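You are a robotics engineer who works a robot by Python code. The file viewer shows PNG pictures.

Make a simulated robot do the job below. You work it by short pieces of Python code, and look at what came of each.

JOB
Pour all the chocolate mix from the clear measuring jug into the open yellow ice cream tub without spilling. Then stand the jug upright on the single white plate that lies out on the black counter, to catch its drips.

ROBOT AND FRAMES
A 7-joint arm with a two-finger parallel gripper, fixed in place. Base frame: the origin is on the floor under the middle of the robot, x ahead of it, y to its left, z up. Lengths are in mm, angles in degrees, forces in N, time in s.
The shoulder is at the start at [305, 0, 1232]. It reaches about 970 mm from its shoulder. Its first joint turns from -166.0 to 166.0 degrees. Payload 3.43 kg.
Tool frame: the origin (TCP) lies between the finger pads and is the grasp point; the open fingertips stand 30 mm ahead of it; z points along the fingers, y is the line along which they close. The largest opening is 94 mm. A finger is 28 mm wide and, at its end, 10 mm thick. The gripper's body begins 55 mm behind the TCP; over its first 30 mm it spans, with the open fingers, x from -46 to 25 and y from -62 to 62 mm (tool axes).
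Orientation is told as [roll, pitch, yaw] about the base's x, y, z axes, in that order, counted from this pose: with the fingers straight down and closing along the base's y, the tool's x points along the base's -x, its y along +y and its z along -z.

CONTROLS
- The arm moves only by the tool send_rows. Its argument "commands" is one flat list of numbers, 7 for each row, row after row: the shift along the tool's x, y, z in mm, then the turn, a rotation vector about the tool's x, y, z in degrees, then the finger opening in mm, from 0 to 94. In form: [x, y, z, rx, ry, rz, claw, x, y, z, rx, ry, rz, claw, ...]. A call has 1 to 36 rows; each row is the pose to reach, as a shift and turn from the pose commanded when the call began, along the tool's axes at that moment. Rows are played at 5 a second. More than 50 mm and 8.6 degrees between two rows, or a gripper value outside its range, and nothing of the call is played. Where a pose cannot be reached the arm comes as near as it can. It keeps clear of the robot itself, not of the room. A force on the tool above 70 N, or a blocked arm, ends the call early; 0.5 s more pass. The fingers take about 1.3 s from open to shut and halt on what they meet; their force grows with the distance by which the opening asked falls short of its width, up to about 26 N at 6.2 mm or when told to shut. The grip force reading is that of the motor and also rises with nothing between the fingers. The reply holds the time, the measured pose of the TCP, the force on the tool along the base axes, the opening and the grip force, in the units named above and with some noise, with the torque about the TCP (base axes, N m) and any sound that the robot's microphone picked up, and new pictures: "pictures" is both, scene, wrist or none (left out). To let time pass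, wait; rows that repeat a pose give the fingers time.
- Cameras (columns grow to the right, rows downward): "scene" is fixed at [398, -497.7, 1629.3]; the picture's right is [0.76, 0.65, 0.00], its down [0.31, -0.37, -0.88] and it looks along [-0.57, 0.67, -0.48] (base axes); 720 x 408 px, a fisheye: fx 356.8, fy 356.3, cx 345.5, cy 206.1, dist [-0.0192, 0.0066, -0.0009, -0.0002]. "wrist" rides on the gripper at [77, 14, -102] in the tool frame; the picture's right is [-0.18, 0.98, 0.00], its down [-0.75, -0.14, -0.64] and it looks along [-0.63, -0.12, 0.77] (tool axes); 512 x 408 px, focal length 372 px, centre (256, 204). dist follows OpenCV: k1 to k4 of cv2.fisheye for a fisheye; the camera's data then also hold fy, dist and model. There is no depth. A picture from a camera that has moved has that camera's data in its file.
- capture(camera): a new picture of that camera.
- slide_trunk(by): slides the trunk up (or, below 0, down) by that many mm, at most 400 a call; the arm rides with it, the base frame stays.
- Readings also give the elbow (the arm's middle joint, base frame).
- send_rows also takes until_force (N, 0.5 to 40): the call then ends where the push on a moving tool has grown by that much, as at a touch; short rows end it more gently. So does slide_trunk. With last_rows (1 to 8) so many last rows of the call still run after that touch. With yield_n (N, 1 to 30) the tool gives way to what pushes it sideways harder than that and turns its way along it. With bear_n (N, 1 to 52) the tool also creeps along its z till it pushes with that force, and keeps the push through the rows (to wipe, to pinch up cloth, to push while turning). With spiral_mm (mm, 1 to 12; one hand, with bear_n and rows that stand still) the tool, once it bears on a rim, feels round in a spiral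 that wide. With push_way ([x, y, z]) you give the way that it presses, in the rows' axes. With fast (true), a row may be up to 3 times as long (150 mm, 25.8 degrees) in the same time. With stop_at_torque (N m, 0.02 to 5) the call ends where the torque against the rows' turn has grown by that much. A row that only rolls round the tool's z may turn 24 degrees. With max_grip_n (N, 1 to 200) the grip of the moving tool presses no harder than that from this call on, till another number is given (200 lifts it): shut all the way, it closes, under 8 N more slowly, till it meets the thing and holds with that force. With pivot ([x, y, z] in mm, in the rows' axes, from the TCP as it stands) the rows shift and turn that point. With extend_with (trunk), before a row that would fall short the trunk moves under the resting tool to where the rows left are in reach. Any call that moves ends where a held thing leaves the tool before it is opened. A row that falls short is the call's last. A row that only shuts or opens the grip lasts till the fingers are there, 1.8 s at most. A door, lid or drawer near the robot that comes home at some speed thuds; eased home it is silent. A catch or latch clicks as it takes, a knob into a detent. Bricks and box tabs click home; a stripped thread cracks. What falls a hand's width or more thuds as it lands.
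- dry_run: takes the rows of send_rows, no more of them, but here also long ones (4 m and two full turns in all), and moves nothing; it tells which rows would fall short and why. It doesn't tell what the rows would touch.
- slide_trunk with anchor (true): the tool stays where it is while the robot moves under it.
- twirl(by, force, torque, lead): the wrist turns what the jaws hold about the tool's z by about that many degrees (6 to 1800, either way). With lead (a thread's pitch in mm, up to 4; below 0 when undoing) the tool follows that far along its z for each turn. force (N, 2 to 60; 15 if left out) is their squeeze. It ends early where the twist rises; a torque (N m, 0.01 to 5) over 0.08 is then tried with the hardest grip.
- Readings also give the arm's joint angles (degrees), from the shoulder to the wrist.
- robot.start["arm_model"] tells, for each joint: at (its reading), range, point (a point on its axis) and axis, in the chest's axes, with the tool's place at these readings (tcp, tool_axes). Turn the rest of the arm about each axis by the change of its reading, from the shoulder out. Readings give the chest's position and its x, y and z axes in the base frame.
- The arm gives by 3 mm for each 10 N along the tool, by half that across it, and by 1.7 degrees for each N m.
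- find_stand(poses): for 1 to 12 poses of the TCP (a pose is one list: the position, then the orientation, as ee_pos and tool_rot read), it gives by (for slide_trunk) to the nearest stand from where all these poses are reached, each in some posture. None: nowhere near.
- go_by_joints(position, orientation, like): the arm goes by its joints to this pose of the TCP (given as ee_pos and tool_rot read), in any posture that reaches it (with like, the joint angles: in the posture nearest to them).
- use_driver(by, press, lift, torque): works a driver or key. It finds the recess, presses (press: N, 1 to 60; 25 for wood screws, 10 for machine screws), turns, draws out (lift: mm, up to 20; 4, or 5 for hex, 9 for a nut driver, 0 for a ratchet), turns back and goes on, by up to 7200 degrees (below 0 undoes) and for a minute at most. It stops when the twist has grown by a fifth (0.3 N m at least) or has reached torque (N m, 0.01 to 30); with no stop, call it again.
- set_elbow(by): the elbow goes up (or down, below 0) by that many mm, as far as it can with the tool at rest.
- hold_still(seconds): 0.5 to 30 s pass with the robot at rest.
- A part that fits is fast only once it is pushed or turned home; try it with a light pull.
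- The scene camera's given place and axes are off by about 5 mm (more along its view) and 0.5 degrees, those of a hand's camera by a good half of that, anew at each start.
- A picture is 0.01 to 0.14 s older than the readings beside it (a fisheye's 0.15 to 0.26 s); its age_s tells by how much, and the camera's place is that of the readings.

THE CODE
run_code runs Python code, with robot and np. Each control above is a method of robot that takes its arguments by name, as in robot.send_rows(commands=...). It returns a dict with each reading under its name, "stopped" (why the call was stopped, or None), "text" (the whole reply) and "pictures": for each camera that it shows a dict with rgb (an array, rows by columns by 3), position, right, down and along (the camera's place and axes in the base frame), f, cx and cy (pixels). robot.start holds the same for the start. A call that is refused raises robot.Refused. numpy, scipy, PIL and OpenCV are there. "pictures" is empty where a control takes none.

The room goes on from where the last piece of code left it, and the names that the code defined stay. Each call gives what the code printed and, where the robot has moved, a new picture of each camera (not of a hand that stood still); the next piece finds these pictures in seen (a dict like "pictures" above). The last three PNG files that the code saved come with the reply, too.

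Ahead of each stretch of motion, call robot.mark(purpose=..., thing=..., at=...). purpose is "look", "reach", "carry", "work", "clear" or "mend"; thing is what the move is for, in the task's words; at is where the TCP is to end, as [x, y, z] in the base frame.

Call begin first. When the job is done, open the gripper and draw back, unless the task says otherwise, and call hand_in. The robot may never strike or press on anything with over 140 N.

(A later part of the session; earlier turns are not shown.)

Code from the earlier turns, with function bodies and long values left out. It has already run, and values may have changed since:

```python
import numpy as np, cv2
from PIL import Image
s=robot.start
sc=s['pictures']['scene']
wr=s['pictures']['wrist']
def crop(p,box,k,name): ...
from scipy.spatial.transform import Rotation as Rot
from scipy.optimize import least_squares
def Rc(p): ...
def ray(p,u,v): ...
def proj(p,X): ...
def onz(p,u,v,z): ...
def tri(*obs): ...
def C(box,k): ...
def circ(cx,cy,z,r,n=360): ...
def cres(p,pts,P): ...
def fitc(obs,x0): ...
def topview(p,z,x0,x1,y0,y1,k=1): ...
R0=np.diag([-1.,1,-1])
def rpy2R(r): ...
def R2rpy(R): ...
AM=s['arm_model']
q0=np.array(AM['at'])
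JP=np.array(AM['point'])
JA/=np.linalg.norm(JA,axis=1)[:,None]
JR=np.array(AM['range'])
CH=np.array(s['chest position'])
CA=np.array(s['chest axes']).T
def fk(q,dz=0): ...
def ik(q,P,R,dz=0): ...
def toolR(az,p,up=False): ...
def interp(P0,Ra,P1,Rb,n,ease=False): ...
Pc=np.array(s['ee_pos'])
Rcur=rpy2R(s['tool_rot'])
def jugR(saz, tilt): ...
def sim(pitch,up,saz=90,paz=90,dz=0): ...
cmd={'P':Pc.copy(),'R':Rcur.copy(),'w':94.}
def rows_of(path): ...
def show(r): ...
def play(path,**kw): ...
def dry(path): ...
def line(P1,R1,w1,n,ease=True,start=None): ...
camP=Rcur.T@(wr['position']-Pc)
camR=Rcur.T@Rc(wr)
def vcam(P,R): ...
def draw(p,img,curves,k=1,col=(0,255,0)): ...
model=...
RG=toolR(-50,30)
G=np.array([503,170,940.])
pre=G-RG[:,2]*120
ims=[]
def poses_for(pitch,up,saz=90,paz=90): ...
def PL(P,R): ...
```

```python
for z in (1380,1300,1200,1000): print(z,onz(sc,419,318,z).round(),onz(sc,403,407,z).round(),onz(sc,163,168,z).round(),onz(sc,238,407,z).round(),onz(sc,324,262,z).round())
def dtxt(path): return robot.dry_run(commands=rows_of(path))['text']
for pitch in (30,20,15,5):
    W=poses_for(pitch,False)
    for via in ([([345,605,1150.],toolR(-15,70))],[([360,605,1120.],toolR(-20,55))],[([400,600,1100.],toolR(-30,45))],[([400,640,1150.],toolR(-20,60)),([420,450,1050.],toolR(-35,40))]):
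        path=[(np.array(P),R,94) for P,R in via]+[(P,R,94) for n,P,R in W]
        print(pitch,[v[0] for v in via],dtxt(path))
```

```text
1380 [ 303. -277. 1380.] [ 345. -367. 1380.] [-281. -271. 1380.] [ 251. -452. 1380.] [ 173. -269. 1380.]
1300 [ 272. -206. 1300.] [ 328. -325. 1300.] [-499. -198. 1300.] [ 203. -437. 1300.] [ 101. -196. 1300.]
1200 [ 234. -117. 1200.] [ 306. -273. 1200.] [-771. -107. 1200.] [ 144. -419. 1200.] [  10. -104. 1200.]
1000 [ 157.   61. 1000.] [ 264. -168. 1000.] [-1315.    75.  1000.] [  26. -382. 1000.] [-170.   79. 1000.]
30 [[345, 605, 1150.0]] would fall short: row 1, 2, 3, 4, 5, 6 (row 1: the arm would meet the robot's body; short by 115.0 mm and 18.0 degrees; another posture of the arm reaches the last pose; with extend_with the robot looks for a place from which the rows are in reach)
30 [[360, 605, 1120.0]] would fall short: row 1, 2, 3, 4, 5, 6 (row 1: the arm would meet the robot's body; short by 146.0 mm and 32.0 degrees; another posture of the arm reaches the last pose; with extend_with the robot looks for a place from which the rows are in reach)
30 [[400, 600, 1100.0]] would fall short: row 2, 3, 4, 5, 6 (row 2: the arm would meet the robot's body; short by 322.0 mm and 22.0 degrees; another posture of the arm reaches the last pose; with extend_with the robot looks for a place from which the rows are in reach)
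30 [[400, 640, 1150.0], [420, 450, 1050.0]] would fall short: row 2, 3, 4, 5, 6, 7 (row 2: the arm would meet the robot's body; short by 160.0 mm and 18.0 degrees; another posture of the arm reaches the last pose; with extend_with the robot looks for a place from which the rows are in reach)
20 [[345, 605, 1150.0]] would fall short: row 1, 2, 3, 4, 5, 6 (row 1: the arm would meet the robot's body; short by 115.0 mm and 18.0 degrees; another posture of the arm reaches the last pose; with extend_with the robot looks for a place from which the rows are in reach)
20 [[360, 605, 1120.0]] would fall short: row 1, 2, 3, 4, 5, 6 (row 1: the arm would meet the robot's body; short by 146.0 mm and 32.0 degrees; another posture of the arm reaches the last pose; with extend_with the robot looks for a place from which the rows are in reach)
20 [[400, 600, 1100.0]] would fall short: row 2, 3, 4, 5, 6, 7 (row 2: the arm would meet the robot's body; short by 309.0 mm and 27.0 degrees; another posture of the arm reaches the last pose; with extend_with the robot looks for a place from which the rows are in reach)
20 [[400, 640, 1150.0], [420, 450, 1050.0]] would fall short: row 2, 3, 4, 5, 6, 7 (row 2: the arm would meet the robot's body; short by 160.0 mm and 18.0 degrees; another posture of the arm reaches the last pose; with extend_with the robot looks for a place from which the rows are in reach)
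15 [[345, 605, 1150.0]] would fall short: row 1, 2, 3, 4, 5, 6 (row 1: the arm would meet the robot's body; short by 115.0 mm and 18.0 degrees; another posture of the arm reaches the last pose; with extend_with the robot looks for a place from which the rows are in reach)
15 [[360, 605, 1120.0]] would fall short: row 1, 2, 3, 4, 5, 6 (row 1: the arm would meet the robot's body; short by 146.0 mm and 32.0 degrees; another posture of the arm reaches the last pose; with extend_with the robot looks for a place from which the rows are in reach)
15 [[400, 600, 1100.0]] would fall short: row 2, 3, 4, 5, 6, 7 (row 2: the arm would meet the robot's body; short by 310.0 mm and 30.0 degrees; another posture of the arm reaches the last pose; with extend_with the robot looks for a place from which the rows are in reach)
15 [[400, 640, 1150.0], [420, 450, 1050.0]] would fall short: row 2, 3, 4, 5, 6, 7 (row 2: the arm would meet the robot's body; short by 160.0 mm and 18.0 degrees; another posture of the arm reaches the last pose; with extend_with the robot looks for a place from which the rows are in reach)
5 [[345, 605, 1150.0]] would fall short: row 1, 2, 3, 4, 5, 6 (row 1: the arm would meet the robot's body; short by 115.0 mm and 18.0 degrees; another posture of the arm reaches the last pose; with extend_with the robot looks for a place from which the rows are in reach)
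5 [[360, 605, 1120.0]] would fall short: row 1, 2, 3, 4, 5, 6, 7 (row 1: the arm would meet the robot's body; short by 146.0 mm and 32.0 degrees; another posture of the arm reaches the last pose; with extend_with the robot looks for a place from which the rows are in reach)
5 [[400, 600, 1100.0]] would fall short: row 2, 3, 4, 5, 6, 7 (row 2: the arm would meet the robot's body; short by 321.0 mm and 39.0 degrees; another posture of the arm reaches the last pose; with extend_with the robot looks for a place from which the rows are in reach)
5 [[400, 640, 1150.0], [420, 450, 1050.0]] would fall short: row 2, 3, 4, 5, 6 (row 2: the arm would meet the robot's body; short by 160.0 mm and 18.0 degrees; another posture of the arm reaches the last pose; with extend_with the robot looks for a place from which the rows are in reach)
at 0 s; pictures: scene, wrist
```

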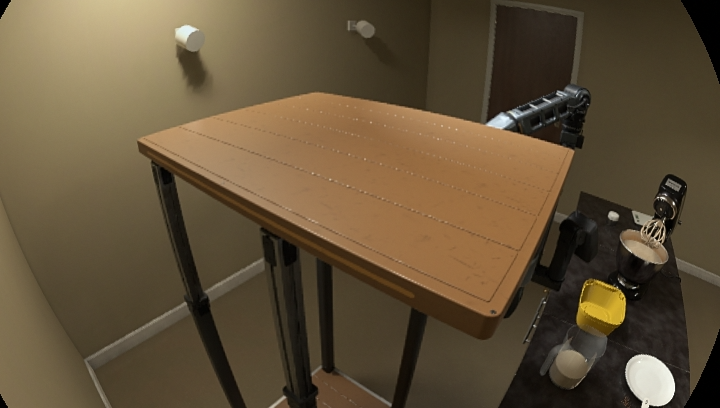

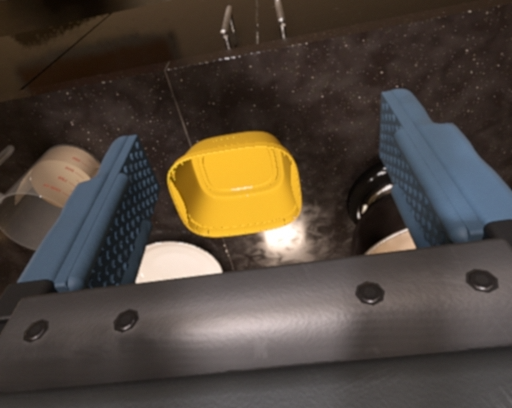

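```python
for u,v in [(280,240),(298,400),(419,318),(403,405)]:
    o,d=ray(sc,u,v); print([(o+d*(y-o[1])/d[1]).round() for y in (-250,250)])
for u,v in [(535,265),(557,287),(578,212),(597,228),(588,260)]:
    o,d=ray(sc,u,v); print('head',(o+d*(0-o[1])/d[1]).round())
pts=fk(q0)[2]; print(np.linalg.norm(pts[3]-pts[1]),np.linalg.norm(pts[5]-pts[3]))
def swivel(q,dz):
    pts=fk(q,dz)[2]; S,E,Wp=pts[1],pts[3],pts[5]; n=(Wp-S)/np.linalg.norm(Wp-S); d=np.array([0,0,-1.]); d-=n*(d@n); d/=np.linalg.norm(d); l=np.cross(n,d)
    return np.degrees(np.arctan2((E-S)@l,(E-S)@d))
def iks(q,P,R,sw,dz):
    def f(q):
        p,Rr,_,_=fk(q,dz); return np.r_[(P-p)/5,np.degrees(Rot.from_matrix(R@Rr.T).as_rotvec()),0.3*((swivel(q,dz)-sw+180)%360-180)]
    r=least_squares(f,np.clip(q,JR[:,0]+.01,JR[:,1]-.01),bounds=(JR[:,0],JR[:,1]),max_nfev=25); return r.x,np.linalg.norm(r.fun)
print('start swivel',swivel(q0,0))
for dz in (0,130):
  for sw in (0,25):
    q=np.array([-140,35,80,130,-100,-100,55.]); print('dz',dz,'sw',sw)
    for n,P,R in [('look',np.array([400,370,1100.]),toolR(-30,55))]+poses_for(25,False):
        q,e=iks(q,P,R,sw,dz); pts=fk(q,dz)[2]; print('  ',n,q.round(),round(e,1),'elb',pts[3].round(),'wr',pts[5].round())
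```

```text
[array([  70., -250., 1354.]), array([-591.,  250.,  799.])]
[array([  47., -250.,  895.]), array([-661.,  250., -586.])]
[array([ 291., -250., 1350.]), array([ 75., 250., 787.])]
[array([ 296., -250., 1162.]), array([ 91., 250., 220.])]
head [ 372.    0. 1303.]
head [ 421.   -0. 1279.]
head [ 411.    0. 1414.]
head [ 447.    0. 1401.]
head [ 452.    0. 1346.]
404.6955920241994 359.29295230618953
start swivel 80.17144716539218
dz 0 sw 0
   look [-131.   50.   49.  125. -103. -115.   39.] 11.2 elb [114. 266. 994.] wr [ 293.  423. 1262.]
   pre [-148.   26.   72.  126. -111. -115.   57.] 8.5 elb [164. 134. 876.] wr [ 316.  390. 1077.]
   grasp [-164.   15.   99.  132.  -96. -115.   58.] 5.7 elb [220.  66. 841.] wr [ 392.  317. 1031.]
   lift [-152.   15.   85.  137. -102. -115.   49.] 5.1 elb [229.  84. 843.] wr [ 385.  310. 1076.]
   20 [ -64.    1.   -0.  144.  -63. -100.   12.] 0.0 elb [324.  41. 829.] wr [ 429.  256. 1098.]
   60 [ -74.   24.   -0.  119.  -87. -103.  -25.] 0.0 elb [361. 194. 880.] wr [ 429.  429. 1142.]
   90 [-77.  33.  -0. 101. -98. -98. -44.] 0.0 elb [363. 246. 914.] wr [ 429.  524. 1132.]
   120 [ -79.   41.   -0.   79. -106.  -93.  -59.] 0.0 elb [364. 289. 954.] wr [ 429.  612. 1099.]
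   40 [ -72.   22.   -0.  130.  -79. -106.  -14.] 0.0 elb [365. 181. 874.] wr [ 429.  371. 1172.]
   plate [-32.  13.   0. 115. -31. -70.  27.] 0.0 elb [414.  70. 848.] wr [ 673.  234. 1036.]
dz 0 sw 25
   look [-132.   52.   51.  124. -103. -115.   39.] 4.0 elb [ 107.  270. 1004.] wr [ 296.  427. 1266.]
   pre [-148.   28.   73.  125. -112. -115.   58.] 1.4 elb [153. 139. 883.] wr [ 314.  395. 1077.]
   grasp [-164.   22.  102.  132.  -98. -108.   60.] 0.5 elb [177.  78. 856.] wr [ 385.  314. 1028.]
   lift [-153.   22.   89.  137. -104. -108.   51.] 0.0 elb [186. 106. 859.] wr [ 384.  312. 1077.]
   20 [-147.   23.   94.  144.  -67.  -77.    2.] 0.0 elb [199. 117. 859.] wr [ 429.  256. 1098.]
   60 [-113.   33.   49.  119.  -98.  -81.  -24.] 0.0 elb [238. 235. 908.] wr [ 429.  429. 1142.]
   90 [-106.   39.   41.  101. -113.  -79.  -39.] 0.0 elb [255. 276. 939.] wr [ 429.  524. 1132.]
   120 [ -99.   46.   35.   79. -125.  -78.  -52.] 0.0 elb [277. 311. 973.] wr [ 429.  612. 1099.]
   40 [-114.   32.   51.  130.  -88.  -82.  -17.] 0.0 elb [237. 229. 904.] wr [ 429.  371. 1172.]
   plate [-85.  25.  66. 115. -34. -58.   6.] 0.0 elb [356. 182. 873.] wr [ 673.  234. 1036.]
dz 130 sw 0
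   look [-141.   36.   63.  123.  -84. -115.   57.] 10.3 elb [ 132.  187. 1046.] wr [ 295.  424. 1261.]
   pre [-164.   23.   94.  113.  -96. -115.   80.] 9.1 elb [165.  82. 991.] wr [ 321.  394. 1077.]
   grasp [-164.   20.  109.  112.  -87. -108.   80.] 11.2 elb [194.  71. 979.] wr [ 418.  347. 1035.]
   lift [-164.   16.  103.  120.  -89. -115.   71.] 9.5 elb [217.  66. 972.] wr [ 413.  343. 1090.]
   20 [-164.   22.  117.  130.  -66.  -70.   21.] 9.4 elb [187.  71. 981.] wr [ 451.  275. 1114.]
   60 [ -74.   13.   -0.  111.  -83. -102.   -5.] 0.0 elb [340. 123. 977.] wr [ 429.  429. 1142.]
   90 [ -77.   24.   -0.   92.  -95. -100.  -27.] 0.0 elb [ 351.  195. 1009.] wr [ 429.  524. 1132.]
   120 [ -79.   36.   -0.   67. -104.  -97.  -43.] 0.0 elb [ 358.  262. 1057.] wr [ 429.  612. 1099.]
   40 [ -72.    8.   -0.  123.  -74. -101.    8.] 0.0 elb [335.  91. 968.] wr [ 429.  371. 1172.]
   plate [-32.   6.  -0. 101. -37. -53.  40.] 0.0 elb [375.  45. 965.] wr [ 673.  234. 1036.]
dz 130 sw 25
   look [-141.   38.   64.  122.  -85. -115.   56.] 3.1 elb [ 123.  194. 1056.] wr [ 297.  427. 1266.]
   pre [-164.   25.   95.  113.  -97. -115.   80.] 2.0 elb [155.  85. 995.] wr [ 315.  395. 1077.]
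   grasp [-164.   31.  117.  115.  -93.  -95.   81.] 5.6 elb [ 132.   87. 1006.] wr [ 400.  325. 1030.]
   lift [-164.   29.  112.  122.  -94.  -99.   73.] 4.5 elb [ 140.   86. 1002.] wr [ 398.  323. 1081.]
   20 [-164.   29.  121.  131.  -68.  -59.   19.] 3.3 elb [ 142.   83. 1001.] wr [ 437.  261. 1102.]
   60 [-126.   24.   66.  111.  -96.  -80.   -5.] 0.0 elb [ 226.  168. 1002.] wr [ 429.  429. 1142.]
   90 [-110.   31.   49.   92. -112.  -82.  -22.] 0.0 elb [ 252.  228. 1031.] wr [ 429.  524. 1132.]
   120 [ -99.   40.   37.   67. -125.  -84.  -37.] 0.0 elb [ 286.  283. 1072.] wr [ 429.  612. 1099.]
   40 [-135.   23.   76.  123.  -84.  -78.    3.] 0.0 elb [214. 145. 994.] wr [ 429.  371. 1172.]
   plate [-96.  20.  80. 101. -37. -41.  18.] 0.0 elb [327. 149. 985.] wr [ 673.  234. 1036.]
at 0 s; pictures: none, as the robot has not moved
```

```python
def clear(q,dz=0):
    p,R,pts,_=fk(q,dz); t=np.linspace(0,1,15)[:,None]
    X=np.vstack([pts[1]+(pts[3]-pts[1])*(0.3+0.7*t),pts[3]+(pts[5]-pts[3])*t])
    leg=np.hypot(X[:,0]-72,X[:,1]-250).min()
    lo=np.array([-410,-285,1388+dz]);hi=np.array([370,285,1423+dz]); top=np.linalg.norm(X-np.clip(X,lo,hi),axis=1).min()
    return round(leg),round(top)
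print(clear(q0))
for dz in (0,100):
  for sw in (95,110):
    q=q0.copy(); print('dz',dz,'sw',sw); Pp,Rp=Pc+[0,0,dz],Rcur
    for n,P,R in [('look',np.array([400,400,1100.]),toolR(-30,55))]+poses_for(25,False):
        for pp,rr in interp(Pp,Rp,P,R,4): q,e=iks(q,pp,rr,sw,dz)
        Pp,Rp=P,R
        pts=fk(q,dz)[2]; print('  ',n,q.round(),round(e,1),'elb',pts[3].round(),'wr',pts[5].round(),clear(q,dz))
```

```text
(108, 55)
dz 0 sw 95
   look [-145.   97.   89.  118. -127.  -70.   64.] 0.0 elb [-1.000e+00  2.610e+02  1.279e+03] wr [ 298.  459. 1268.] (39, 109)
   pre [-146.   82.  111.  125. -140.  -65.   92.] 0.0 elb [  -4.  253. 1165.] wr [ 314.  396. 1077.] (35, 176)
   grasp [-138.   78.  121.  132. -128.  -47.   85.] 0.0 elb [  40.  289. 1129.] wr [ 384.  312. 1027.] (9, 187)
   lift [-138.   82.  115.  137. -132.  -47.   81.] 0.0 elb [  34.  293. 1159.] wr [ 384.  312. 1077.] (3, 178)
   20 [-128.   83.  115.  144.  -34.  -17.  -56.] 0.0 elb [  86.  335. 1168.] wr [ 429.  256. 1098.] (58, 175)
   60 [-128.   87.  102.  119. -164.  -30.   25.] 0.0 elb [  86.  340. 1206.] wr [ 429.  429. 1142.] (62, 164)
   90 [-125.   77.   91.  101. -164.  -48.   -3.] 4.3 elb [ 115.  346. 1138.] wr [ 429.  522. 1136.] (84, 184)
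   120 [-116.   68.   79.   80. -164.  -61.  -29.] 8.4 elb [ 174.  355. 1086.] wr [ 427.  610. 1106.] (133, 200)
   40 [-130.   90.  100.  130. -136.  -20.   14.] 0.0 elb [  75.  334. 1223.] wr [ 429.  371. 1172.] (51, 159)
   plate [-86.  79. 112. 115.  -3. -33. -79.] 0.0 elb [ 368.  391. 1142.] wr [ 673.  234. 1036.] (270, 183)
dz 0 sw 110
   look [-145.  109.   98.  118. -138.  -60.   74.] 0.0 elb [  16.  255. 1356.] wr [ 298.  459. 1268.] (34, 32)
   pre [-141.   94.  119.  125. -152.  -57.  105.] 0.0 elb [  14.  282. 1240.] wr [ 314.  396. 1077.] (17, 148)
   grasp [-130.   89.  128.  132. -144.  -37.  100.] 0.0 elb [  69.  328. 1199.] wr [ 384.  312. 1027.] (43, 166)
   lift [-132.   94.  122.  137. -148.  -38.   98.] 0.0 elb [  62.  324. 1236.] wr [ 384.  312. 1077.] (37, 152)
   20 [-122.   95.  121.  144. -164.   15.   69.] 0.0 elb [ 119.  360. 1248.] wr [ 429.  256. 1098.] (93, 144)
   60 [-128.   89.  103.  119. -164.  -29.   25.] 4.2 elb [  87.  342. 1216.] wr [ 429.  427. 1146.] (63, 161)
   90 [-125.   78.   92.  102. -164.  -48.   -3.] 8.6 elb [ 114.  347. 1146.] wr [ 428.  521. 1140.] (84, 182)
   120 [-116.   69.   80.   80. -164.  -60.  -29.] 12.8 elb [ 171.  356. 1091.] wr [ 426.  609. 1110.] (131, 198)
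   40 [-128.   98.  105.  130. -164.  -15.   39.] 1.6 elb [  87.  339. 1279.] wr [ 429.  370. 1174.] (61, 115)
   plate [ -79.   92.  124.  114. -164.   34.   69.] 1.5 elb [ 411.  392. 1224.] wr [ 671.  235. 1031.] (290, 159)
dz 100 sw 95
   look [-145.   89.   99.  118. -117.  -65.   66.] 0.0 elb [  -0.  266. 1321.] wr [ 298.  459. 1268.] (36, 160)
   pre [-145.   75.  120.  116. -132.  -65.   99.] 0.0 elb [  12.  250. 1206.] wr [ 314.  396. 1077.] (27, 194)
   grasp [-137.   70.  130.  121. -124.  -47.   95.] 0.0 elb [  57.  277. 1172.] wr [ 384.  312. 1027.] (10, 204)
   lift [-137.   74.  126.  127. -125.  -47.   90.] 0.0 elb [  47.  283. 1200.] wr [ 384.  312. 1077.] (5, 196)
   20 [-128.   75.  127.  135.  -17.  -12.  -60.] 0.0 elb [  93.  322. 1207.] wr [ 429.  256. 1098.] (58, 194)
   60 [-127.   80.  111.  113. -163.  -30.   36.] 0.0 elb [  97.  338. 1247.] wr [ 429.  429. 1142.] (68, 182)
   90 [-124.   71.   99.   95. -164.  -51.    8.] 3.9 elb [ 127.  336. 1193.] wr [ 428.  523. 1136.] (89, 198)
   120 [-115.   62.   84.   72. -164.  -67.  -19.] 8.1 elb [ 192.  342. 1146.] wr [ 426.  611. 1106.] (143, 212)
   40 [-129.   82.  111.  125. -137.  -18.   28.] 0.0 elb [  83.  332. 1262.] wr [ 429.  371. 1172.] (55, 177)
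   plate [-84.  71. 120. 105.  15. -29. -90.] 0.0 elb [ 376.  371. 1185.] wr [ 673.  234. 1036.] (276, 200)
dz 100 sw 110
   look [-142.  101.  108.  118. -128.  -53.   74.] 0.0 elb [  16.  277. 1397.] wr [ 298.  459. 1268.] (19, 91)
   pre [-138.   85.  127.  116. -145.  -56.  111.] 0.0 elb [  29.  291. 1271.] wr [ 314.  396. 1077.] (3, 175)
   grasp [-128.   79.  136.  121. -141.  -37.  108.] 0.0 elb [  87.  326. 1229.] wr [ 383.  312. 1027.] (55, 187)
   lift [-129.   84.  132.  127. -142.  -37.  104.] 0.0 elb [  77.  328. 1264.] wr [ 383.  312. 1077.] (49, 177)
   20 [-119.   85.  133.  135. -139.   15.   57.] 0.0 elb [ 133.  363. 1272.] wr [ 429.  256. 1098.] (104, 174)
   60 [-122.   91.  120.  113.  -13.   30. -117.] 0.0 elb [ 121.  361. 1316.] wr [ 429.  429. 1142.] (95, 161)
   90 [-118.   88.  118.   95.  -20.   52. -144.] 0.0 elb [ 150.  374. 1302.] wr [ 429.  524. 1132.] (120, 165)
   120 [-110.   83.  118.   71.  -29.   71. -172.] 0.0 elb [ 204.  387. 1266.] wr [ 429.  612. 1099.] (162, 176)
   40 [-124.   93.  119.  125.  -13.   14. -100.] 0.0 elb [ 110.  355. 1337.] wr [ 429.  371. 1173.] (84, 152)
   plate [ -78.   81.  128.  105. -154.   33.   67.] 0.0 elb [ 418.  379. 1243.] wr [ 673.  234. 1036.] (295, 183)
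at 0 s; pictures: none, as the robot has not moved
```

```python
p_,R_,pts_,ax_=fk(np.zeros(7)); print(p_.round(),R_.round(2),pts_.round(),ax_.round(2),sep='\n')
import inspect
for f in ('dry_run','send_rows','go_by_joints','set_elbow'):
    try: print(f,inspect.signature(getattr(robot,f)))
    except Exception as e: print(e)
```

```text
[305.   1. 267.]
[[-1.  0. -0.]
 [ 0.  1. -0.]
 [ 0. -0. -1.]]
[[3.050e+02 1.000e+00 1.332e+03]
 [3.050e+02 1.000e+00 1.232e+03]
 [3.050e+02 1.000e+00 1.111e+03]
 [3.440e+02 1.000e+00 8.290e+02]
 [3.050e+02 1.000e+00 7.140e+02]
 [3.050e+02 1.000e+00 4.720e+02]
 [3.050e+02 1.000e+00 4.020e+02]]
[[ 0. -0. -1.]
 [-0. -1.  0.]
 [ 0. -0. -1.]
 [-0. -1.  0.]
 [ 0. -0. -1.]
 [-0. -1.  0.]
 [-0. -0. -1.]]
dry_run (**given)
send_rows (**given)
go_by_joints (**given)
set_elbow (**given)
at 0 s; pictures: none, as the robot has not moved
```

```python
def Ry(a): a=np.radians(a); return np.array([[np.cos(a),0,np.sin(a)],[0,1,0],[-np.sin(a),0,np.cos(a)]])
def Rz(a): a=np.radians(a); return np.array([[np.cos(a),-np.sin(a),0],[np.sin(a),np.cos(a),0],[0,0,1]])
eU=np.array([39,0,-403.]); fW=np.array([-39,0,-357.]); Q4=np.linspace(0,160,641); D4=np.array([np.linalg.norm(eU+Ry(-x)@fW) for x in Q4]); im_=np.argmax(D4)
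def zyz(M,sg):
    b_=sg*np.arccos(np.clip(M[2,2],-1,1)); sn=np.sign(np.sin(b_)) or 1
    return -np.degrees([np.arctan2(M[1,2]*sn,M[0,2]*sn),b_,np.arctan2(M[2,1]*sn,-M[2,0]*sn)])
def aik(P,R,sw,dz=0,s2=1,s6=-1):
    S=np.array([305,1,1232.+dz]); Wp=P-R[:,2]*205; d=np.linalg.norm(Wp-S)
    q4=np.interp(-d,-D4[im_:],Q4[im_:]); w=eU+Ry(-q4)@fW; n0=w/np.linalg.norm(w); m0=eU-n0*(eU@n0); m0/=np.linalg.norm(m0)
    n=(Wp-S)/d; dd=np.array([0,0,-1.]); dd-=n*(dd@n); dd/=np.linalg.norm(dd); m=dd*np.cos(np.radians(sw))+np.cross(n,dd)*np.sin(np.radians(sw))
    Ru=np.c_[n,m,np.cross(n,m)]@np.c_[n0,m0,np.cross(n0,m0)].T
    q=np.r_[zyz(Ru,-s2),q4,zyz((Ru@Ry(-q4)).T@R@R0,-s6)]; E=S+Ru@eU
    t=np.linspace(0,1,15)[:,None]; X=np.vstack([S+(E-S)*(0.4+0.6*t),E+(Wp-E)*t])
    def box(lo,hi): return np.linalg.norm(X-np.clip(X,lo,hi),axis=1).min()
    why=''.join(str(i+1) for i in range(7) if not JR[i,0]<=q[i]<=JR[i,1])
    if np.hypot(X[:,0]-72,np.abs(X[:,1])-250).min()<95: why+='L'
    if box([-410,-285,1388+dz],[370,285,1423+dz])<55: why+='T'
    if box([370,-50,1270+dz],[470,50,1420+dz])<60: why+='H'
    if box([437,-500,0],[1040,1600,850])<80: why+='C'
    if box([535,425,0],[695,615,945])<70: why+='Y'
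    return q,E,why
def fmap(way,dz,s2=(1,),s6=(-1,1)):
    print('      ',''.join(f'{x:<6d}' for x in range(-180,180,30)))
    for n,P,R in way:
        row=''
        for sw in range(-180,180,5):
            o=[(aik(P,R,sw,dz,a2,a6)[2],a6) for a2 in s2 for a6 in s6]; ok={a6 for w,a6 in o if not w}
            row+='#' if len(ok)==2 else '-' if ok=={-1} else '+' if ok=={1} else o[0][0][-1].lower()
        print(f'{str(n):6s}',row)
def way_for(taz,pitch,up=False,saz=90,paz=90,gz=940):
    J0=np.array([574,229,851.]); RJ=jugR(40,0); G=np.array([503,170,gz*1.]); RG=toolR(taz,pitch,up)
    gP=RJ.T@(G-J0); gR=RJ.T@RG; lip=np.array([70,0,152.]); sd=Rz(saz)[:,0]; T=np.array([615,520,0.])
    way=[('start',Pc,Rcur),('pre',G-RG[:,2]*90,RG),('grasp',G,RG),('lift',G+[0,0,50],RG)]
    for t,o,z in [(20,-100,1040),(60,-30,990),(90,-20,970),(115,-10,970),(40,-30,1050)]:
        Rj=jugR(saz,t); way.append((t,T+sd*o+[0,0,z]+Rj@(gP-lip),Rj@gR))
    Rj=jugR(paz,0); way.append(('plate',np.array([859,326,860])+Rj@gP,Rj@gR))
    return way
for dz in (0,130):
    for args in [(-50,10,False,90,90),(-50,35,False,90,90),(40,55,False,120,70),(40,55,True,120,70)]:
        print(dz,args); fmap(way_for(*args),dz)
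```

```text
0 (-50, 10, False, 90, 90)
       -180  -150  -120  -90   -60   -30   0     30    60    90    120   150   
start  ttttthhhhhhhtt######666666666666666666666666666666666ttttttttttttttttttt
pre    77333333###666666666666666ccccccccc666666#####lllllllllllllllllll5333777
grasp  333333333##666666666666666ccccccccc6666111111##lllllllllllllll++33377773
lift   tt333333##hhhhh66666666666ccccccccc6666111####llllllllllllllll+##337tttt
20     t7773hhhhhhhhhhh66666666666cccccccc#3111###---llllllllllllll#####ttttttt
60     ttttthhhhhhhhhhhhh6666666666cccccccc########lllllllllllllllll#tttttttttt
90     ttttt3#6hhhhhhhhh6666666666666cccccc#########lllllllllllllll##tttttttttt
115    ttttt366666666666666666666666####################lllllll-#######tttttttt
40     ttthhhhhhhhhhhhhhh6666666666cccccccc########lllllllllllllllllttttttttttt
plate  hhhhhhhhhhhhhh-----#######ccccccccccccccccccc##----##############33333hh
0 (-50, 35, False, 90, 90)
       -180  -150  -120  -90   -60   -30   0     30    60    90    120   150   
start  ttttthhhhhhhtt######666666666666666666666666666666666ttttttttttttttttttt
pre    tttttt###hhhhhhhh66666666666ccccccc6666666##lllllllllllllllllltttttttttt
grasp  tt33333hhhhhhhhh66666666676cccccccc666666#####lllllllllllllll##++3tttttt
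lift   tttt3hhhhhhhhhhhhh666666666ccccccccc66666####llllllllllllllllltttttttttt
20     hhhhhhhhhhhhhhhhhh6666666666ccccccccc------##lllllllllllll##-ttttttttttt
60     tttthhhhhhhhhhhhhhh666666666666cccccc##########lllllllllll++#ttttttttttt
90     tttt666666666666666666666666666666#################-555+++######tttttttt
115    36666666666666666666666666666666#################+++++55---#######333333
40     thhhhhhhhhhhhhhhhhhh66666666666cccccc##########llllllllllllltttttttttttt
plate  hhhhhhhhhhhhhhhhh##---------ccccccccccccccc-##############-------#33hhhh
0 (40, 55, False, 120, 70)
       -180  -150  -120  -90   -60   -30   0     30    60    90    120   150   
start  ttttthhhhhhhtt######666666666666666666666666666666666ttttttttttttttttttt
pre    hhhhhhhhhhhhhhhhh4444444444ccccccc666666664444lll444444444444444ttttt4hh
grasp  hhhhhhhhhhhhhhhh44444444444cccc44444444444444lllllll4444444444444444444h
lift   hhhhhhhhhhhhhhhhh4444444444ccccccc66666666644444444444444444444ttttttthh
20     hhhhhhhhhhhhhhhhhhhhh######6666666666666666666666666############tthhhhhh
60     hhhhhhhhhhhhhhhhhhhhhh666666666666666666666666#############ttttttttttthh
90     ttt333#hhhhhhhhhhhh6666666666666666666666666###############+++tttttttttt
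115    66666666666666666666666666666666666666666666666#######++++++++####333666
40     hhhhhhhhhhhhhhhhhhhhhhh66666666666666666666666666#########ttttttttthhhhh
plate  hhhhhhhhhhhhhhhhh---------####ccccccccccccc6666#################hhhhhhhh
0 (40, 55, True, 120, 70)
       -180  -150  -120  -90   -60   -30   0     30    60    90    120   150   
start  ttttthhhhhhhtt######666666666666666666666666666666666ttttttttttttttttttt
pre    hhhhhhhhhhhhhhhhh4444444444ccccccc677766664444lll444444444444444ttttt4hh
grasp  hhhhhhhhhhhhhhhh44444444444cccc44447774444444lllllll4444444444444444444h
lift   hhhhhhhhhhhhhhhhh4444444444ccccccc67776666644444444444444444444ttttttthh
20     hhhhhhhhhhhhhhhhhhhhh######6666666666666666666666666############tthhhhhh
60     hhhhhhhhhhhhhhhhhhhhhh666666666666666666666666#############ttttttttttthh
90     ttt333#hhhhhhhhhhhh6666666666666666666666666###############+++tttttttttt
115    66666666666666666666666666666666666666666666666#######++++++++####333666
40     hhhhhhhhhhhhhhhhhhhhhhh66666666666666666666666666#########ttttttttthhhhh
plate  hhhhhhhhhhhhhhhhh+++++++++####ccccccccccccc6666#################hhhhhhhh
130 (-50, 10, False, 90, 90)
       -180  -150  -120  -90   -60   -30   0     30    60    90    120   150   
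start  ttttttttttt############666666666666666666666666666#llllltttttttttttttttt
pre    7333333333##666666666666676666666666666666111###lllllllllllllll555333777
grasp  3333333333336666666666776666666666666666111111###llllllllllll55533777733
lift   33333333333#6666666666676666666666666666111111##lllllllllllll+5533777733
20     777777366666666666666666666#######33333#111111##lllllllllll###3333333377
60     333333366666666666666666666666----------------lllllllllllll######3333333
90     333333366666666666666666666666###############lllllllllllll#######3333333
115    3333333666666666666666666666#######################+5555#########3333333
40     33333333hhhhhhh666666666666666################llllllllllllll#####3333333
plate  7hhhhhhh33------#############################---###############333333337
130 (-50, 35, False, 90, 90)
       -180  -150  -120  -90   -60   -30   0     30    60    90    120   150   
start  ttttttttttt############666666666666666666666666666#llllltttttttttttttttt
pre    333333333#######6666666667766666666666666611###llllllllllllllll+55533777
grasp  3333333333######666666777666666666666666111111##llllllllllll###553773333
lift   333333333hhhh##66666666776666666666666661111###llllllllllllll##+53773333
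20     73333hhhhhhhhhh666666666666666666###3111#####-lllllllllll#--#####3777777
60     t333333###hhhh666666666666666666666-----------llllllllll#++++#####333ttt
90     33333666666666666666666666666666666############-----#++++++######3333333
115    366666666666666666666666666666666#################+555555########3333333
40     tt33333hhhhhhhhhh6666666666666666666---------lllllllllllll#++####ttttttt
plate  hhhhhhhhhhhhh----------------#############----#######--------###33333hhh
130 (40, 55, False, 120, 70)
       -180  -150  -120  -90   -60   -30   0     30    60    90    120   150   
start  ttttttttttt############666666666666666666666666666#llllltttttttttttttttt
pre    77hhhhhhhh44444444444444444444444444444444444444lllllll44444444444444447
grasp  77hhhhhhh44444444444444444444444444444444444444lllllll444444444444444447
lift   hhhhhhhhhhhh4444444444444444444444444444444444llllllll444444444444444447
20     hhhhhhhhhhhhhhhhhh############6666666666666666666##################hhhhh
60     3hhhhhhhhhhhhhhhhhh#666666666666666666666666###################ttttttt33
90     3333333#####6666666666666666666666666666666#################++++++533333
115    6666666666666666666666666666666666666666666666666#######+++++++###333366
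40     hhhhhhhhhhhhhhhhhhhh#####666666666666666666666################ttttttthhh
plate  hhhhhhhhhhhhhh##------##################--------################hhhhhhhh
130 (40, 55, True, 120, 70)
       -180  -150  -120  -90   -60   -30   0     30    60    90    120   150   
start  ttttttttttt############666666666666666666666666666#llllltttttttttttttttt
pre    44hhhhhhhh44444444444444444444444447774444444444lllllll44444444444444444
grasp  44hhhhhhh44444444444444444444444444777444444444lllllll444444444444444444
lift   hhhhhhhhhhhh4444444444444444444444477744444444llllllll444444444444444444
20     hhhhhhhhhhhhhhhhhh############6666666666666666666##################hhhhh
60     3hhhhhhhhhhhhhhhhhh#666666666666666666666666###################ttttttt33
90     3333333#####6666666666666666666666666666666#################++++++533333
115    6666666666666666666666666666666666666666666666666#######+++++++###333366
40     hhhhhhhhhhhhhhhhhhhh#####666666666666666666666################ttttttthhh
plate  hhhhhhhhhhhhhh##++++++##################--------################hhhhhhhh
at 0 s; pictures: none, as the robot has not moved
```

```python
looks=[('l1',np.array([480,400,1100.]),toolR(-42,50)),('l2',np.array([450,430,1120.]),toolR(-35,52)),('l3',np.array([470,330,1040.]),toolR(-45,40)),('l4',np.array([470,480,1130.]),toolR(-40,52))]
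for dz in (0,50):
    print(dz); fmap(looks+way_for(-50,20,False,80,80,945),dz)
def spline(way,ns,start=None):
    from scipy.interpolate import CubicSpline,PchipInterpolator
    from scipy.spatial.transform import RotationSpline
    st=start if start else (cmd['P'],cmd['R'],cmd['w']); W=[st]+list(way); T=np.r_[0,np.cumsum(ns)]; t=np.arange(1,T[-1]+1)
    Pn=CubicSpline(T,np.array([w[0] for w in W],float),bc_type='clamped')(t)
    rv=CubicSpline(T,np.array([Rot.from_matrix(w[1]@st[1].T).as_rotvec() for w in W]),bc_type='clamped')(t)
    ww=np.interp(t,T,[w[2] for w in W])
    return [(Pn[i],Rot.from_rotvec(rv[i]).as_matrix()@st[1],ww[i]) for i in range(len(t))]
W=way_for(-50,20,False,80,80,945)
for n,P,R in looks:
    print(n,dtxt(spline([(P,R,94),(W[1][1],W[1][2],94),(W[2][1],W[2][2],94)],[14,10,6])))
```

```text
0
       -180  -150  -120  -90   -60   -30   0     30    60    90    120   150   
l1     ttthhhhhhhhhhhhhhhh7777777766666666666666666##lllllllllllltttttttttttttt
l2     ttthhhhhhhhhhhhhhh77777776666666666666666666#llllllllllllltttttttttttttt
l3     ttttttthhhhhhhhhhh6666666667666cccc66666666llllllllllllllllltttttttttttt
l4     tttttthhhhhhhhh677777666666666666666666666666###lllllllllltttttttttttttt
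start  ttttthhhhhhhtt######666666666666666666666666666666666ttttttttttttttttttt
pre    ttttt33######66666666666666cccccccc6666666###llllllllllllllllllllttttttt
grasp  tt333333#hhhhhh66666666666ccccccccc66666111####lllllllllllllll++#33777tt
lift   ttt3333#hhhhhhhh66666666666cccccccc66666######llllllllllllllll++#ttttttt
20     tttt33hhhhhhhhhhhh666666666cccccccc##########llllllllllllllllltttttttttt
60     ttttt3#hhhhhhhhhhh666666666666cccccc#########llllllllllllllll#tttttttttt
90     ttttt6666666666666666666666666666#################lllll+++######tttttttt
115    tt366666666666666666666666666666##################+++++55---######3333tt
40     tttthhhhhhhhhhhhhhh66666666666cccccc####----lllllllllllllllltttttttttttt
plate  hhhhhhhhhhhhhhhh--------###cccccccccccccccc###---#####---#########3337hh
50
       -180  -150  -120  -90   -60   -30   0     30    60    90    120   150   
l1     ttttthhhhhhhhhhhhh77777777666666666666666666#llllllllllllllltttttttttttt
l2     ttttttthhhhhhhhhh777777766666666666666666666lllllllllllllllttttttttttttt
l3     tttttt++###hhhhh666666666776666666666666666llllllllllllllllllltttttttttt
l4     tttttttt######+777777666666666666666666666666###lllllllllllltttttttttttt
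start  ttttthhhhhht#########6666666666666666666666666666666#ltttttttttttttttttt
pre    73333333#####6666666666666666ccccc66666666####llllllllllllllllll+5333777
grasp  333333333####6666666666676666ccccc66666611111###lllllllllllll+++33377733
lift   tt333333#hhhhhh66666666666666cccccc66666111####lllllllllllllll++#33777tt
20     ttt7333#hhhhhhhh66666666666666ccccc###########llllllllllllllll###ttttttt
60     tttt333#66hhhhhh6666666666666666666#########llllllllllllllll####tttttttt
90     ttt3366666666666666666666666666666################llll++++########3ttttt
115    33366666666666666666666666666666###################+++555--#######333333
40     ttttt3#hhhhhhhhhhh66666666666666ccc---------lllllllllllllllllltttttttttt
plate  hhhhhhhhhhhhhh---------#######cccccccccc#######---###--##########333337h
l1 would fall short: row 14, 18, 19, 20, 21, 22, 23 (row 14: the arm would meet the robot's body; short by 18.0 mm and 3.0 degrees; another posture of the arm reaches the last pose; with extend_with the robot looks for a place from which the rows are in reach)
l2 would fall short: row 14, 15, 16, 17, 18, 19, 20, 21, 22, 23, 24, 25, 26, 27, 28, 29, 30 (row 14: the arm would meet the robot's body; short by 9.0 mm and 2.0 degrees; another posture of the arm reaches the last pose; with extend_with the robot looks for a place from which the rows are in reach)
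l3 would fall short: row 5, 6, 7, 8, 9, 10, 11, 12, 13, 14, 15, 16, 17, 18, 19, 20, 21, 22, 23, 24, 25, 26, 27, 28, 29, 30 (row 5: the arm would meet the robot's body; short by 29.0 mm and 5.0 degrees; another posture of the arm reaches the last pose; with extend_with the robot looks for a place from which the rows are in reach)
l4 would fall short: row 16, 17, 18, 19, 20, 21, 22, 23, 24, 25, 26, 27, 28, 29, 30 (row 16: the arm would meet the robot's body; short by 10.0 mm and 2.0 degrees; another posture of the arm reaches the last pose; with extend_with the robot looks for a place from which the rows are in reach)
at 0 s; pictures: scene, wrist
```

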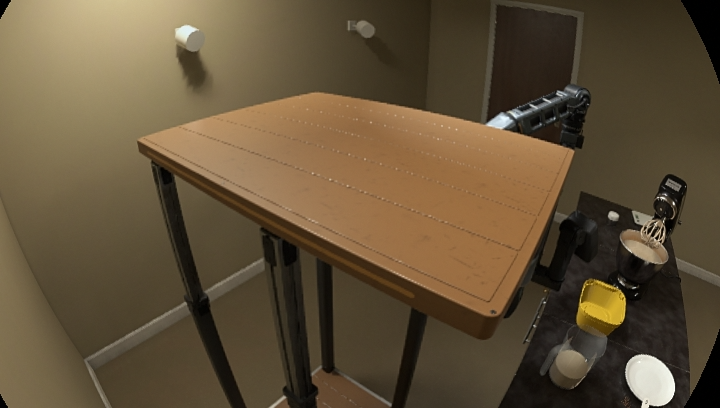

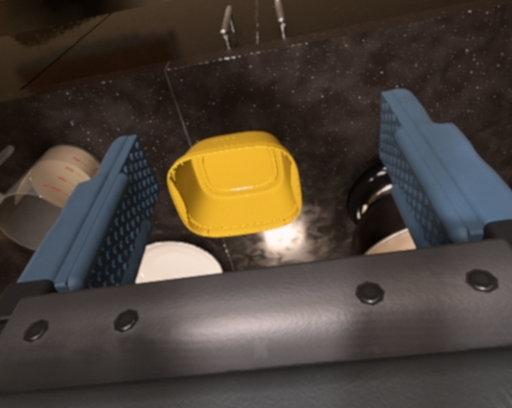

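```python
import time,re
def nshort(t):
    m=re.match(r'would fall short: row ([\d, ]+)',t); return len(m.group(1).split(',')) if m else 0
rng=np.random.default_rng(0); t0=time.time(); res=[]
while time.time()-t0<40 and len(res)<60:
    P=np.array([rng.uniform(420,520),rng.uniform(370,500),rng.uniform(1030,1120)]).round(); az=round(rng.uniform(-50,-25)); p=round(rng.uniform(32,50))
    t=dtxt(spline([(P,toolR(az,p),94),(W[1][1],W[1][2],94),(W[2][1],W[2][2],94)],[15,12,6])); res.append((nshort(t),P.tolist(),az,p,t[:90]))
for r_ in sorted(res)[:25]: print(r_)
print(len(res))
```

```text
(0, [487.0, 396.0, 1115.0], -41, 34, 'every row is in reach')
(1, [454.0, 426.0, 1117.0], -36, 37, "would fall short: row 13 (row 13: the arm would meet the robot's body; short by 12.0 mm an")
(1, [461.0, 476.0, 1086.0], -26, 39, "would fall short: row 13 (row 13: the arm would meet the robot's body; short by 9.0 mm and")
(1, [463.0, 451.0, 1120.0], -26, 40, "would fall short: row 13 (row 13: the arm would meet the robot's body; short by 9.0 mm and")
(1, [468.0, 400.0, 1102.0], -27, 37, "would fall short: row 12 (row 12: the arm would meet the robot's body; short by 24.0 mm an")
(1, [471.0, 491.0, 1036.0], -29, 33, "would fall short: row 13 (row 13: the arm would meet the robot's body; short by 19.0 mm an")
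(1, [477.0, 412.0, 1083.0], -42, 39, "would fall short: row 14 (row 14: the arm would meet the robot's body; short by 25.0 mm an")
(1, [479.0, 442.0, 1103.0], -36, 37, "would fall short: row 14 (row 14: the arm would meet the robot's body; short by 9.0 mm and")
(1, [483.0, 491.0, 1070.0], -26, 41, "would fall short: row 14 (row 14: the arm would meet the robot's body; short by 11.0 mm an")
(1, [489.0, 421.0, 1042.0], -32, 41, "would fall short: row 12 (row 12: the arm would meet the robot's body; short by 9.0 mm and")
(1, [490.0, 493.0, 1041.0], -28, 33, "would fall short: row 14 (row 14: the arm would meet the robot's body; short by 22.0 mm an")
(1, [496.0, 435.0, 1078.0], -30, 39, "would fall short: row 13 (row 13: the arm would meet the robot's body; short by 3.0 mm and")
(1, [499.0, 401.0, 1109.0], -49, 38, "would fall short: row 16 (row 16: the arm would meet the robot's body; short by 8.0 mm and")
(1, [501.0, 457.0, 1116.0], -27, 45, "would fall short: row 16 (row 16: the arm would meet the robot's body; short by 19.0 mm an")
(1, [502.0, 370.0, 1107.0], -49, 45, "would fall short: row 16 (row 16: the arm would meet the robot's body; short by 10.0 mm an")
(1, [506.0, 402.0, 1043.0], -33, 45, "would fall short: row 13 (row 13: the arm would meet the robot's body; short by 9.0 mm and")
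(1, [509.0, 400.0, 1086.0], -48, 47, "would fall short: row 17 (row 17: the arm would meet the robot's body; short by 20.0 mm an")
(1, [511.0, 376.0, 1104.0], -40, 47, "would fall short: row 15 (row 15: the arm would meet the robot's body; short by 9.0 mm and")
(1, [511.0, 449.0, 1096.0], -36, 49, "would fall short: row 17 (row 17: the arm would meet the robot's body; short by 15.0 mm an")
(1, [516.0, 389.0, 1118.0], -28, 47, "would fall short: row 15 (row 15: the arm would meet the robot's body; short by 12.0 mm an")
(2, [451.0, 433.0, 1110.0], -27, 38, "would fall short: row 5, 12 (row 5: the arm would meet the robot's body; short by 15.0 mm ")
(7, [493.0, 462.0, 1114.0], -47, 45, "would fall short: row 18, 21, 22, 23, 24, 25, 26 (row 18: the arm would meet the robot's b")
(8, [458.0, 500.0, 1118.0], -33, 44, 'would fall short: row 16, 20, 21, 22, 23, 24, 25, 26 (row 16: the arm would meet the robot')
(8, [475.0, 447.0, 1106.0], -46, 39, 'would fall short: row 16, 20, 21, 22, 23, 24, 25, 26 (row 16: the arm would meet the robot')
(11, [481.0, 374.0, 1095.0], -50, 46, 'would fall short: row 15, 18, 19, 20, 21, 22, 23, 24, 25, 26, 27 (row 15: the arm would me')
39
at 0 s; pictures: scene, wrist
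```

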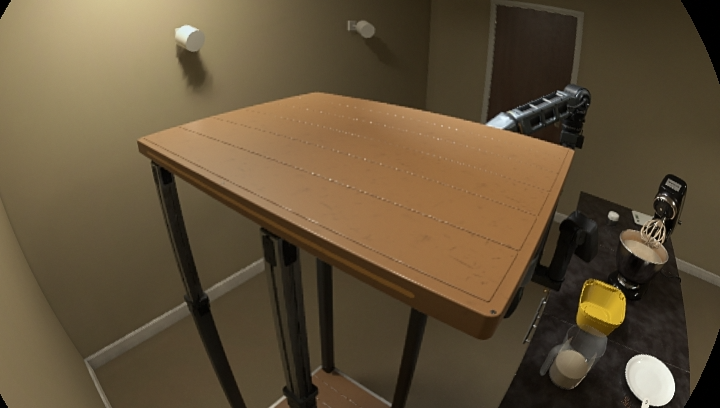

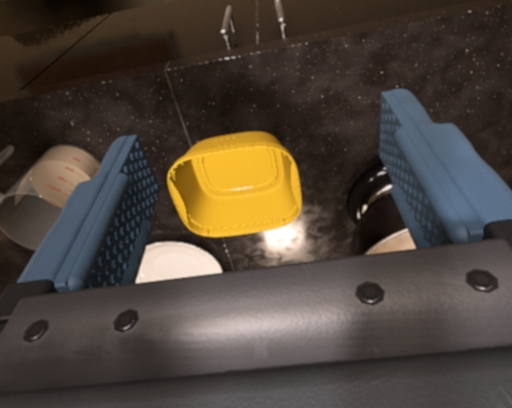

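```python
ims=[]
for P,az,p in [([470,420,1060],-33,42),([470,440,1040],-36,40),([460,400,1020],-38,36),([480,430,1080],-38,45)]:
    P=np.array(P,float); R=toolR(az,p); ims.append(draw(vcam(P,R),wr['rgb'],model))
    for sw in (25,30,35,40):
        q,E,why=aik(P,R,sw); 
        tr=[q0+(q-q0)*t for t in np.linspace(0,1,9)]
        print(P,sw,q.round(),E.round(),why,[clear(x)[0] for x in tr])
    print([fk(x)[0].round().tolist() for x in tr])
Image.fromarray(np.vstack([np.hstack(ims[:2]),np.hstack(ims[2:])])).save('a.png')
```

```text
[ 470.  420. 1060.] 25 [-115.   42.   39.  109.  -95. -118.   49.] [204. 278. 954.] 6 [108, 110, 112, 115, 118, 122, 125, 130, 136]
[ 470.  420. 1060.] 30 [-119.   45.   45.  109.  -98. -113.   50.] [182. 280. 965.]  [108, 107, 107, 107, 107, 108, 109, 111, 115]
[ 470.  420. 1060.] 35 [-122.   48.   51.  109. -100. -109.   51.] [162. 282. 979.]  [108, 105, 102, 100, 98, 96, 95, 95, 96]
[ 470.  420. 1060.] 40 [-126.   51.   56.  109. -102. -105.   51.] [142. 285. 994.] L [108, 103, 98, 94, 90, 86, 83, 80, 78]
[[344.0, 605.0, 1305.0], [358.0, 596.0, 1254.0], [374.0, 581.0, 1208.0], [390.0, 561.0, 1167.0], [407.0, 538.0, 1133.0], [424.0, 511.0, 1106.0], [441.0, 482.0, 1084.0], [456.0, 451.0, 1069.0], [471.0, 420.0, 1060.0]]
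[ 470.  440. 1040.] 25 [-114.   42.   39.  103.  -95. -118.   56.] [210. 280. 954.] 6 [108, 110, 114, 117, 121, 126, 130, 135, 141]
[ 470.  440. 1040.] 30 [-118.   45.   45.  103.  -97. -114.   57.] [189. 282. 965.]  [108, 108, 108, 110, 111, 113, 115, 118, 122]
[ 470.  440. 1040.] 35 [-121.   47.   51.  103. -100. -110.   58.] [169. 285. 977.]  [108, 106, 104, 103, 102, 102, 102, 102, 104]
[ 470.  440. 1040.] 40 [-124.   50.   56.  103. -103. -106.   59.] [151. 288. 992.] L [108, 104, 100, 97, 95, 92, 90, 89, 88]
[[344.0, 605.0, 1305.0], [357.0, 598.0, 1253.0], [372.0, 586.0, 1206.0], [388.0, 569.0, 1164.0], [405.0, 547.0, 1128.0], [422.0, 523.0, 1097.0], [439.0, 497.0, 1073.0], [455.0, 469.0, 1053.0], [471.0, 440.0, 1040.0]]
[ 460.  400. 1020.] 25 [-120.   37.   44.  108.  -99. -117.   57.] [197. 245. 928.] 6 [108, 106, 105, 105, 106, 106, 107, 110, 125]
[ 460.  400. 1020.] 30 [-124.   40.   50.  108. -101. -113.   57.] [175. 248. 939.]  [108, 104, 100, 97, 94, 93, 91, 91, 104]
[ 460.  400. 1020.] 35 [-127.   43.   56.  108. -103. -109.   58.] [154. 252. 952.] L [108, 101, 95, 90, 85, 81, 77, 74, 83]
[ 460.  400. 1020.] 40 [-130.   46.   61.  108. -105. -105.   60.] [135. 255. 967.] L [108, 100, 92, 84, 77, 71, 65, 60, 64]
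[[344.0, 605.0, 1305.0], [352.0, 596.0, 1245.0], [362.0, 581.0, 1191.0], [375.0, 559.0, 1143.0], [390.0, 532.0, 1102.0], [407.0, 502.0, 1070.0], [425.0, 469.0, 1045.0], [443.0, 435.0, 1029.0], [461.0, 400.0, 1020.0]]
[ 480.  430. 1080.] 25 [-109.   46.   36.  106.  -96. -121.   51.] [222. 304. 976.] 6 [108, 113, 119, 126, 132, 139, 145, 152, 159]
[ 480.  430. 1080.] 30 [-113.   49.   42.  106.  -98. -117.   51.] [201. 306. 987.] 6 [108, 111, 114, 118, 122, 126, 131, 135, 141]
[ 480.  430. 1080.] 35 [-117.   51.   47.  106. -101. -113.   52.] [ 181.  309. 1000.]  [108, 108, 109, 111, 113, 115, 117, 120, 123]
[ 480.  430. 1080.] 40 [-120.   54.   52.  106. -103. -109.   53.] [ 162.  311. 1015.]  [108, 107, 106, 105, 105, 105, 105, 106, 107]
[[344.0, 605.0, 1305.0], [363.0, 595.0, 1260.0], [383.0, 580.0, 1220.0], [402.0, 561.0, 1184.0], [420.0, 539.0, 1154.0], [438.0, 514.0, 1128.0], [454.0, 487.0, 1108.0], [468.0, 459.0, 1092.0], [481.0, 430.0, 1080.0]]
at 0 s; pictures: a.png
```

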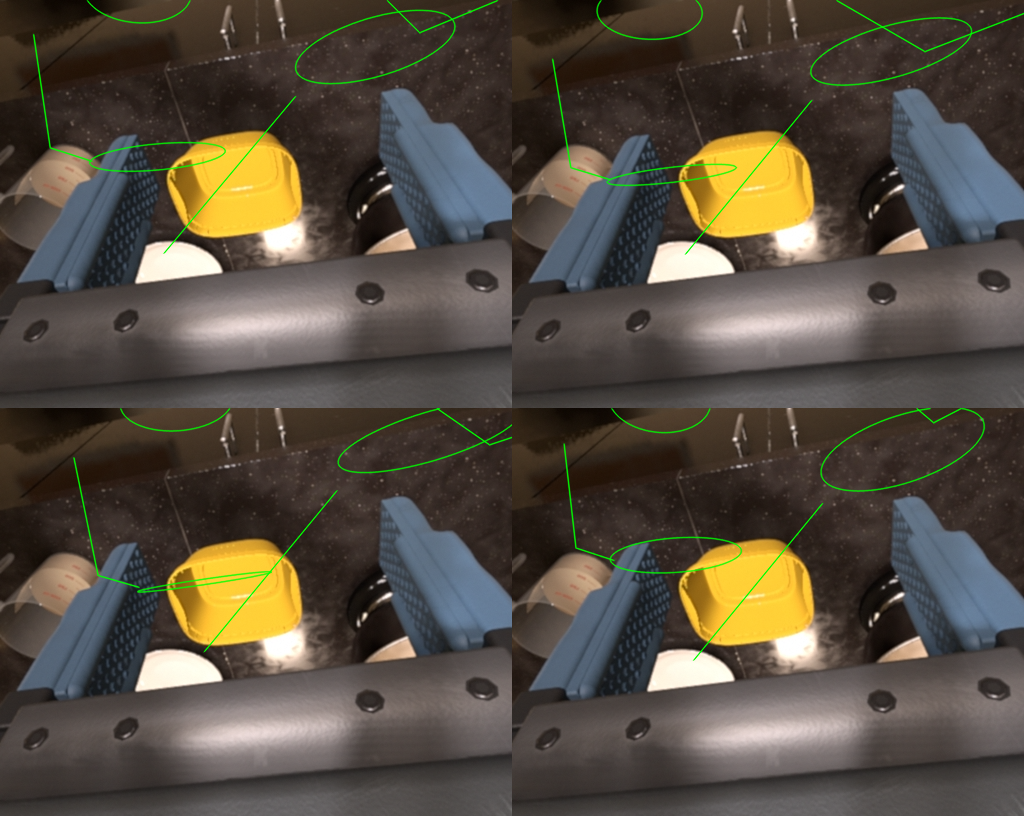

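```python
P=np.array([475,415,1065.]); R=toolR(-41,43)
q,E,why=aik(P,R,32); print(q.round(),E.round(),why,[clear(q0+(q-q0)*t)[0] for t in np.linspace(0,1,9)])
assert not why
robot.mark(purpose='reach',thing='handle of the clear measuring jug',at=[503,170,945])
r=robot.go_by_joints(position=P.tolist(),orientation=R2rpy(R).tolist(),like=q.tolist()); show(r)
cmd.update(P=P,R=R)
w1=robot.capture(camera='wrist')['pictures']['wrist']
Image.fromarray(cv2.resize(w1['rgb'],None,fx=2.5,fy=2.5,interpolation=cv2.INTER_CUBIC)[::-1,::-1]).save('a.png')
Image.fromarray(draw(w1,w1['rgb'],model,2)).save('b.png')
```

```text
[-117.   47.   46.  107. -101. -116.   54.] [188. 295. 979.] 6 [108, 108, 110, 111, 113, 116, 118, 121, 125]
Traceback (most recent call last):
  File "code15", line 4, in <module>
    assert not why
           ^^^^^^^
AssertionError
at 0 s; pictures: none, as the robot has not moved
```

```python
P=np.array([475,415,1060.]); R=toolR(-41,42)
q,E,why=aik(P,R,34); print(q.round(),E.round(),why,[clear(q0+(q-q0)*t)[0] for t in np.linspace(0,1,9)])
assert not why
robot.mark(purpose='reach',thing='handle of the clear measuring jug',at=[503,170,945])
r=robot.go_by_joints(position=P.tolist(),orientation=R2rpy(R).tolist(),like=q.tolist()); show(r)
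cmd.update(P=P,R=R); print(R2rpy(R))
w1=robot.capture(camera='wrist')['pictures']['wrist']
Image.fromarray(cv2.resize(w1['rgb'],None,fx=2.5,fy=2.5,interpolation=cv2.INTER_CUBIC)[::-1,::-1]).save('a.png')
Image.fromarray(draw(w1,w1['rgb'],model,2)).save('b.png')
```

```text
[-119.   48.   49.  107. -102. -114.   55.] [179. 293. 981.]  [108, 107, 107, 108, 108, 110, 111, 113, 115]
Traceback (most recent call last):
  File "code16", line 6, in <module>
    r=robot.go_by_joints(position=P.tolist(),orientation=R2rpy(R).tolist(),like=q.tolist()); show(r)
Refused: it found no way there; nothing moved
at 0 s; pictures: scene, wrist
```

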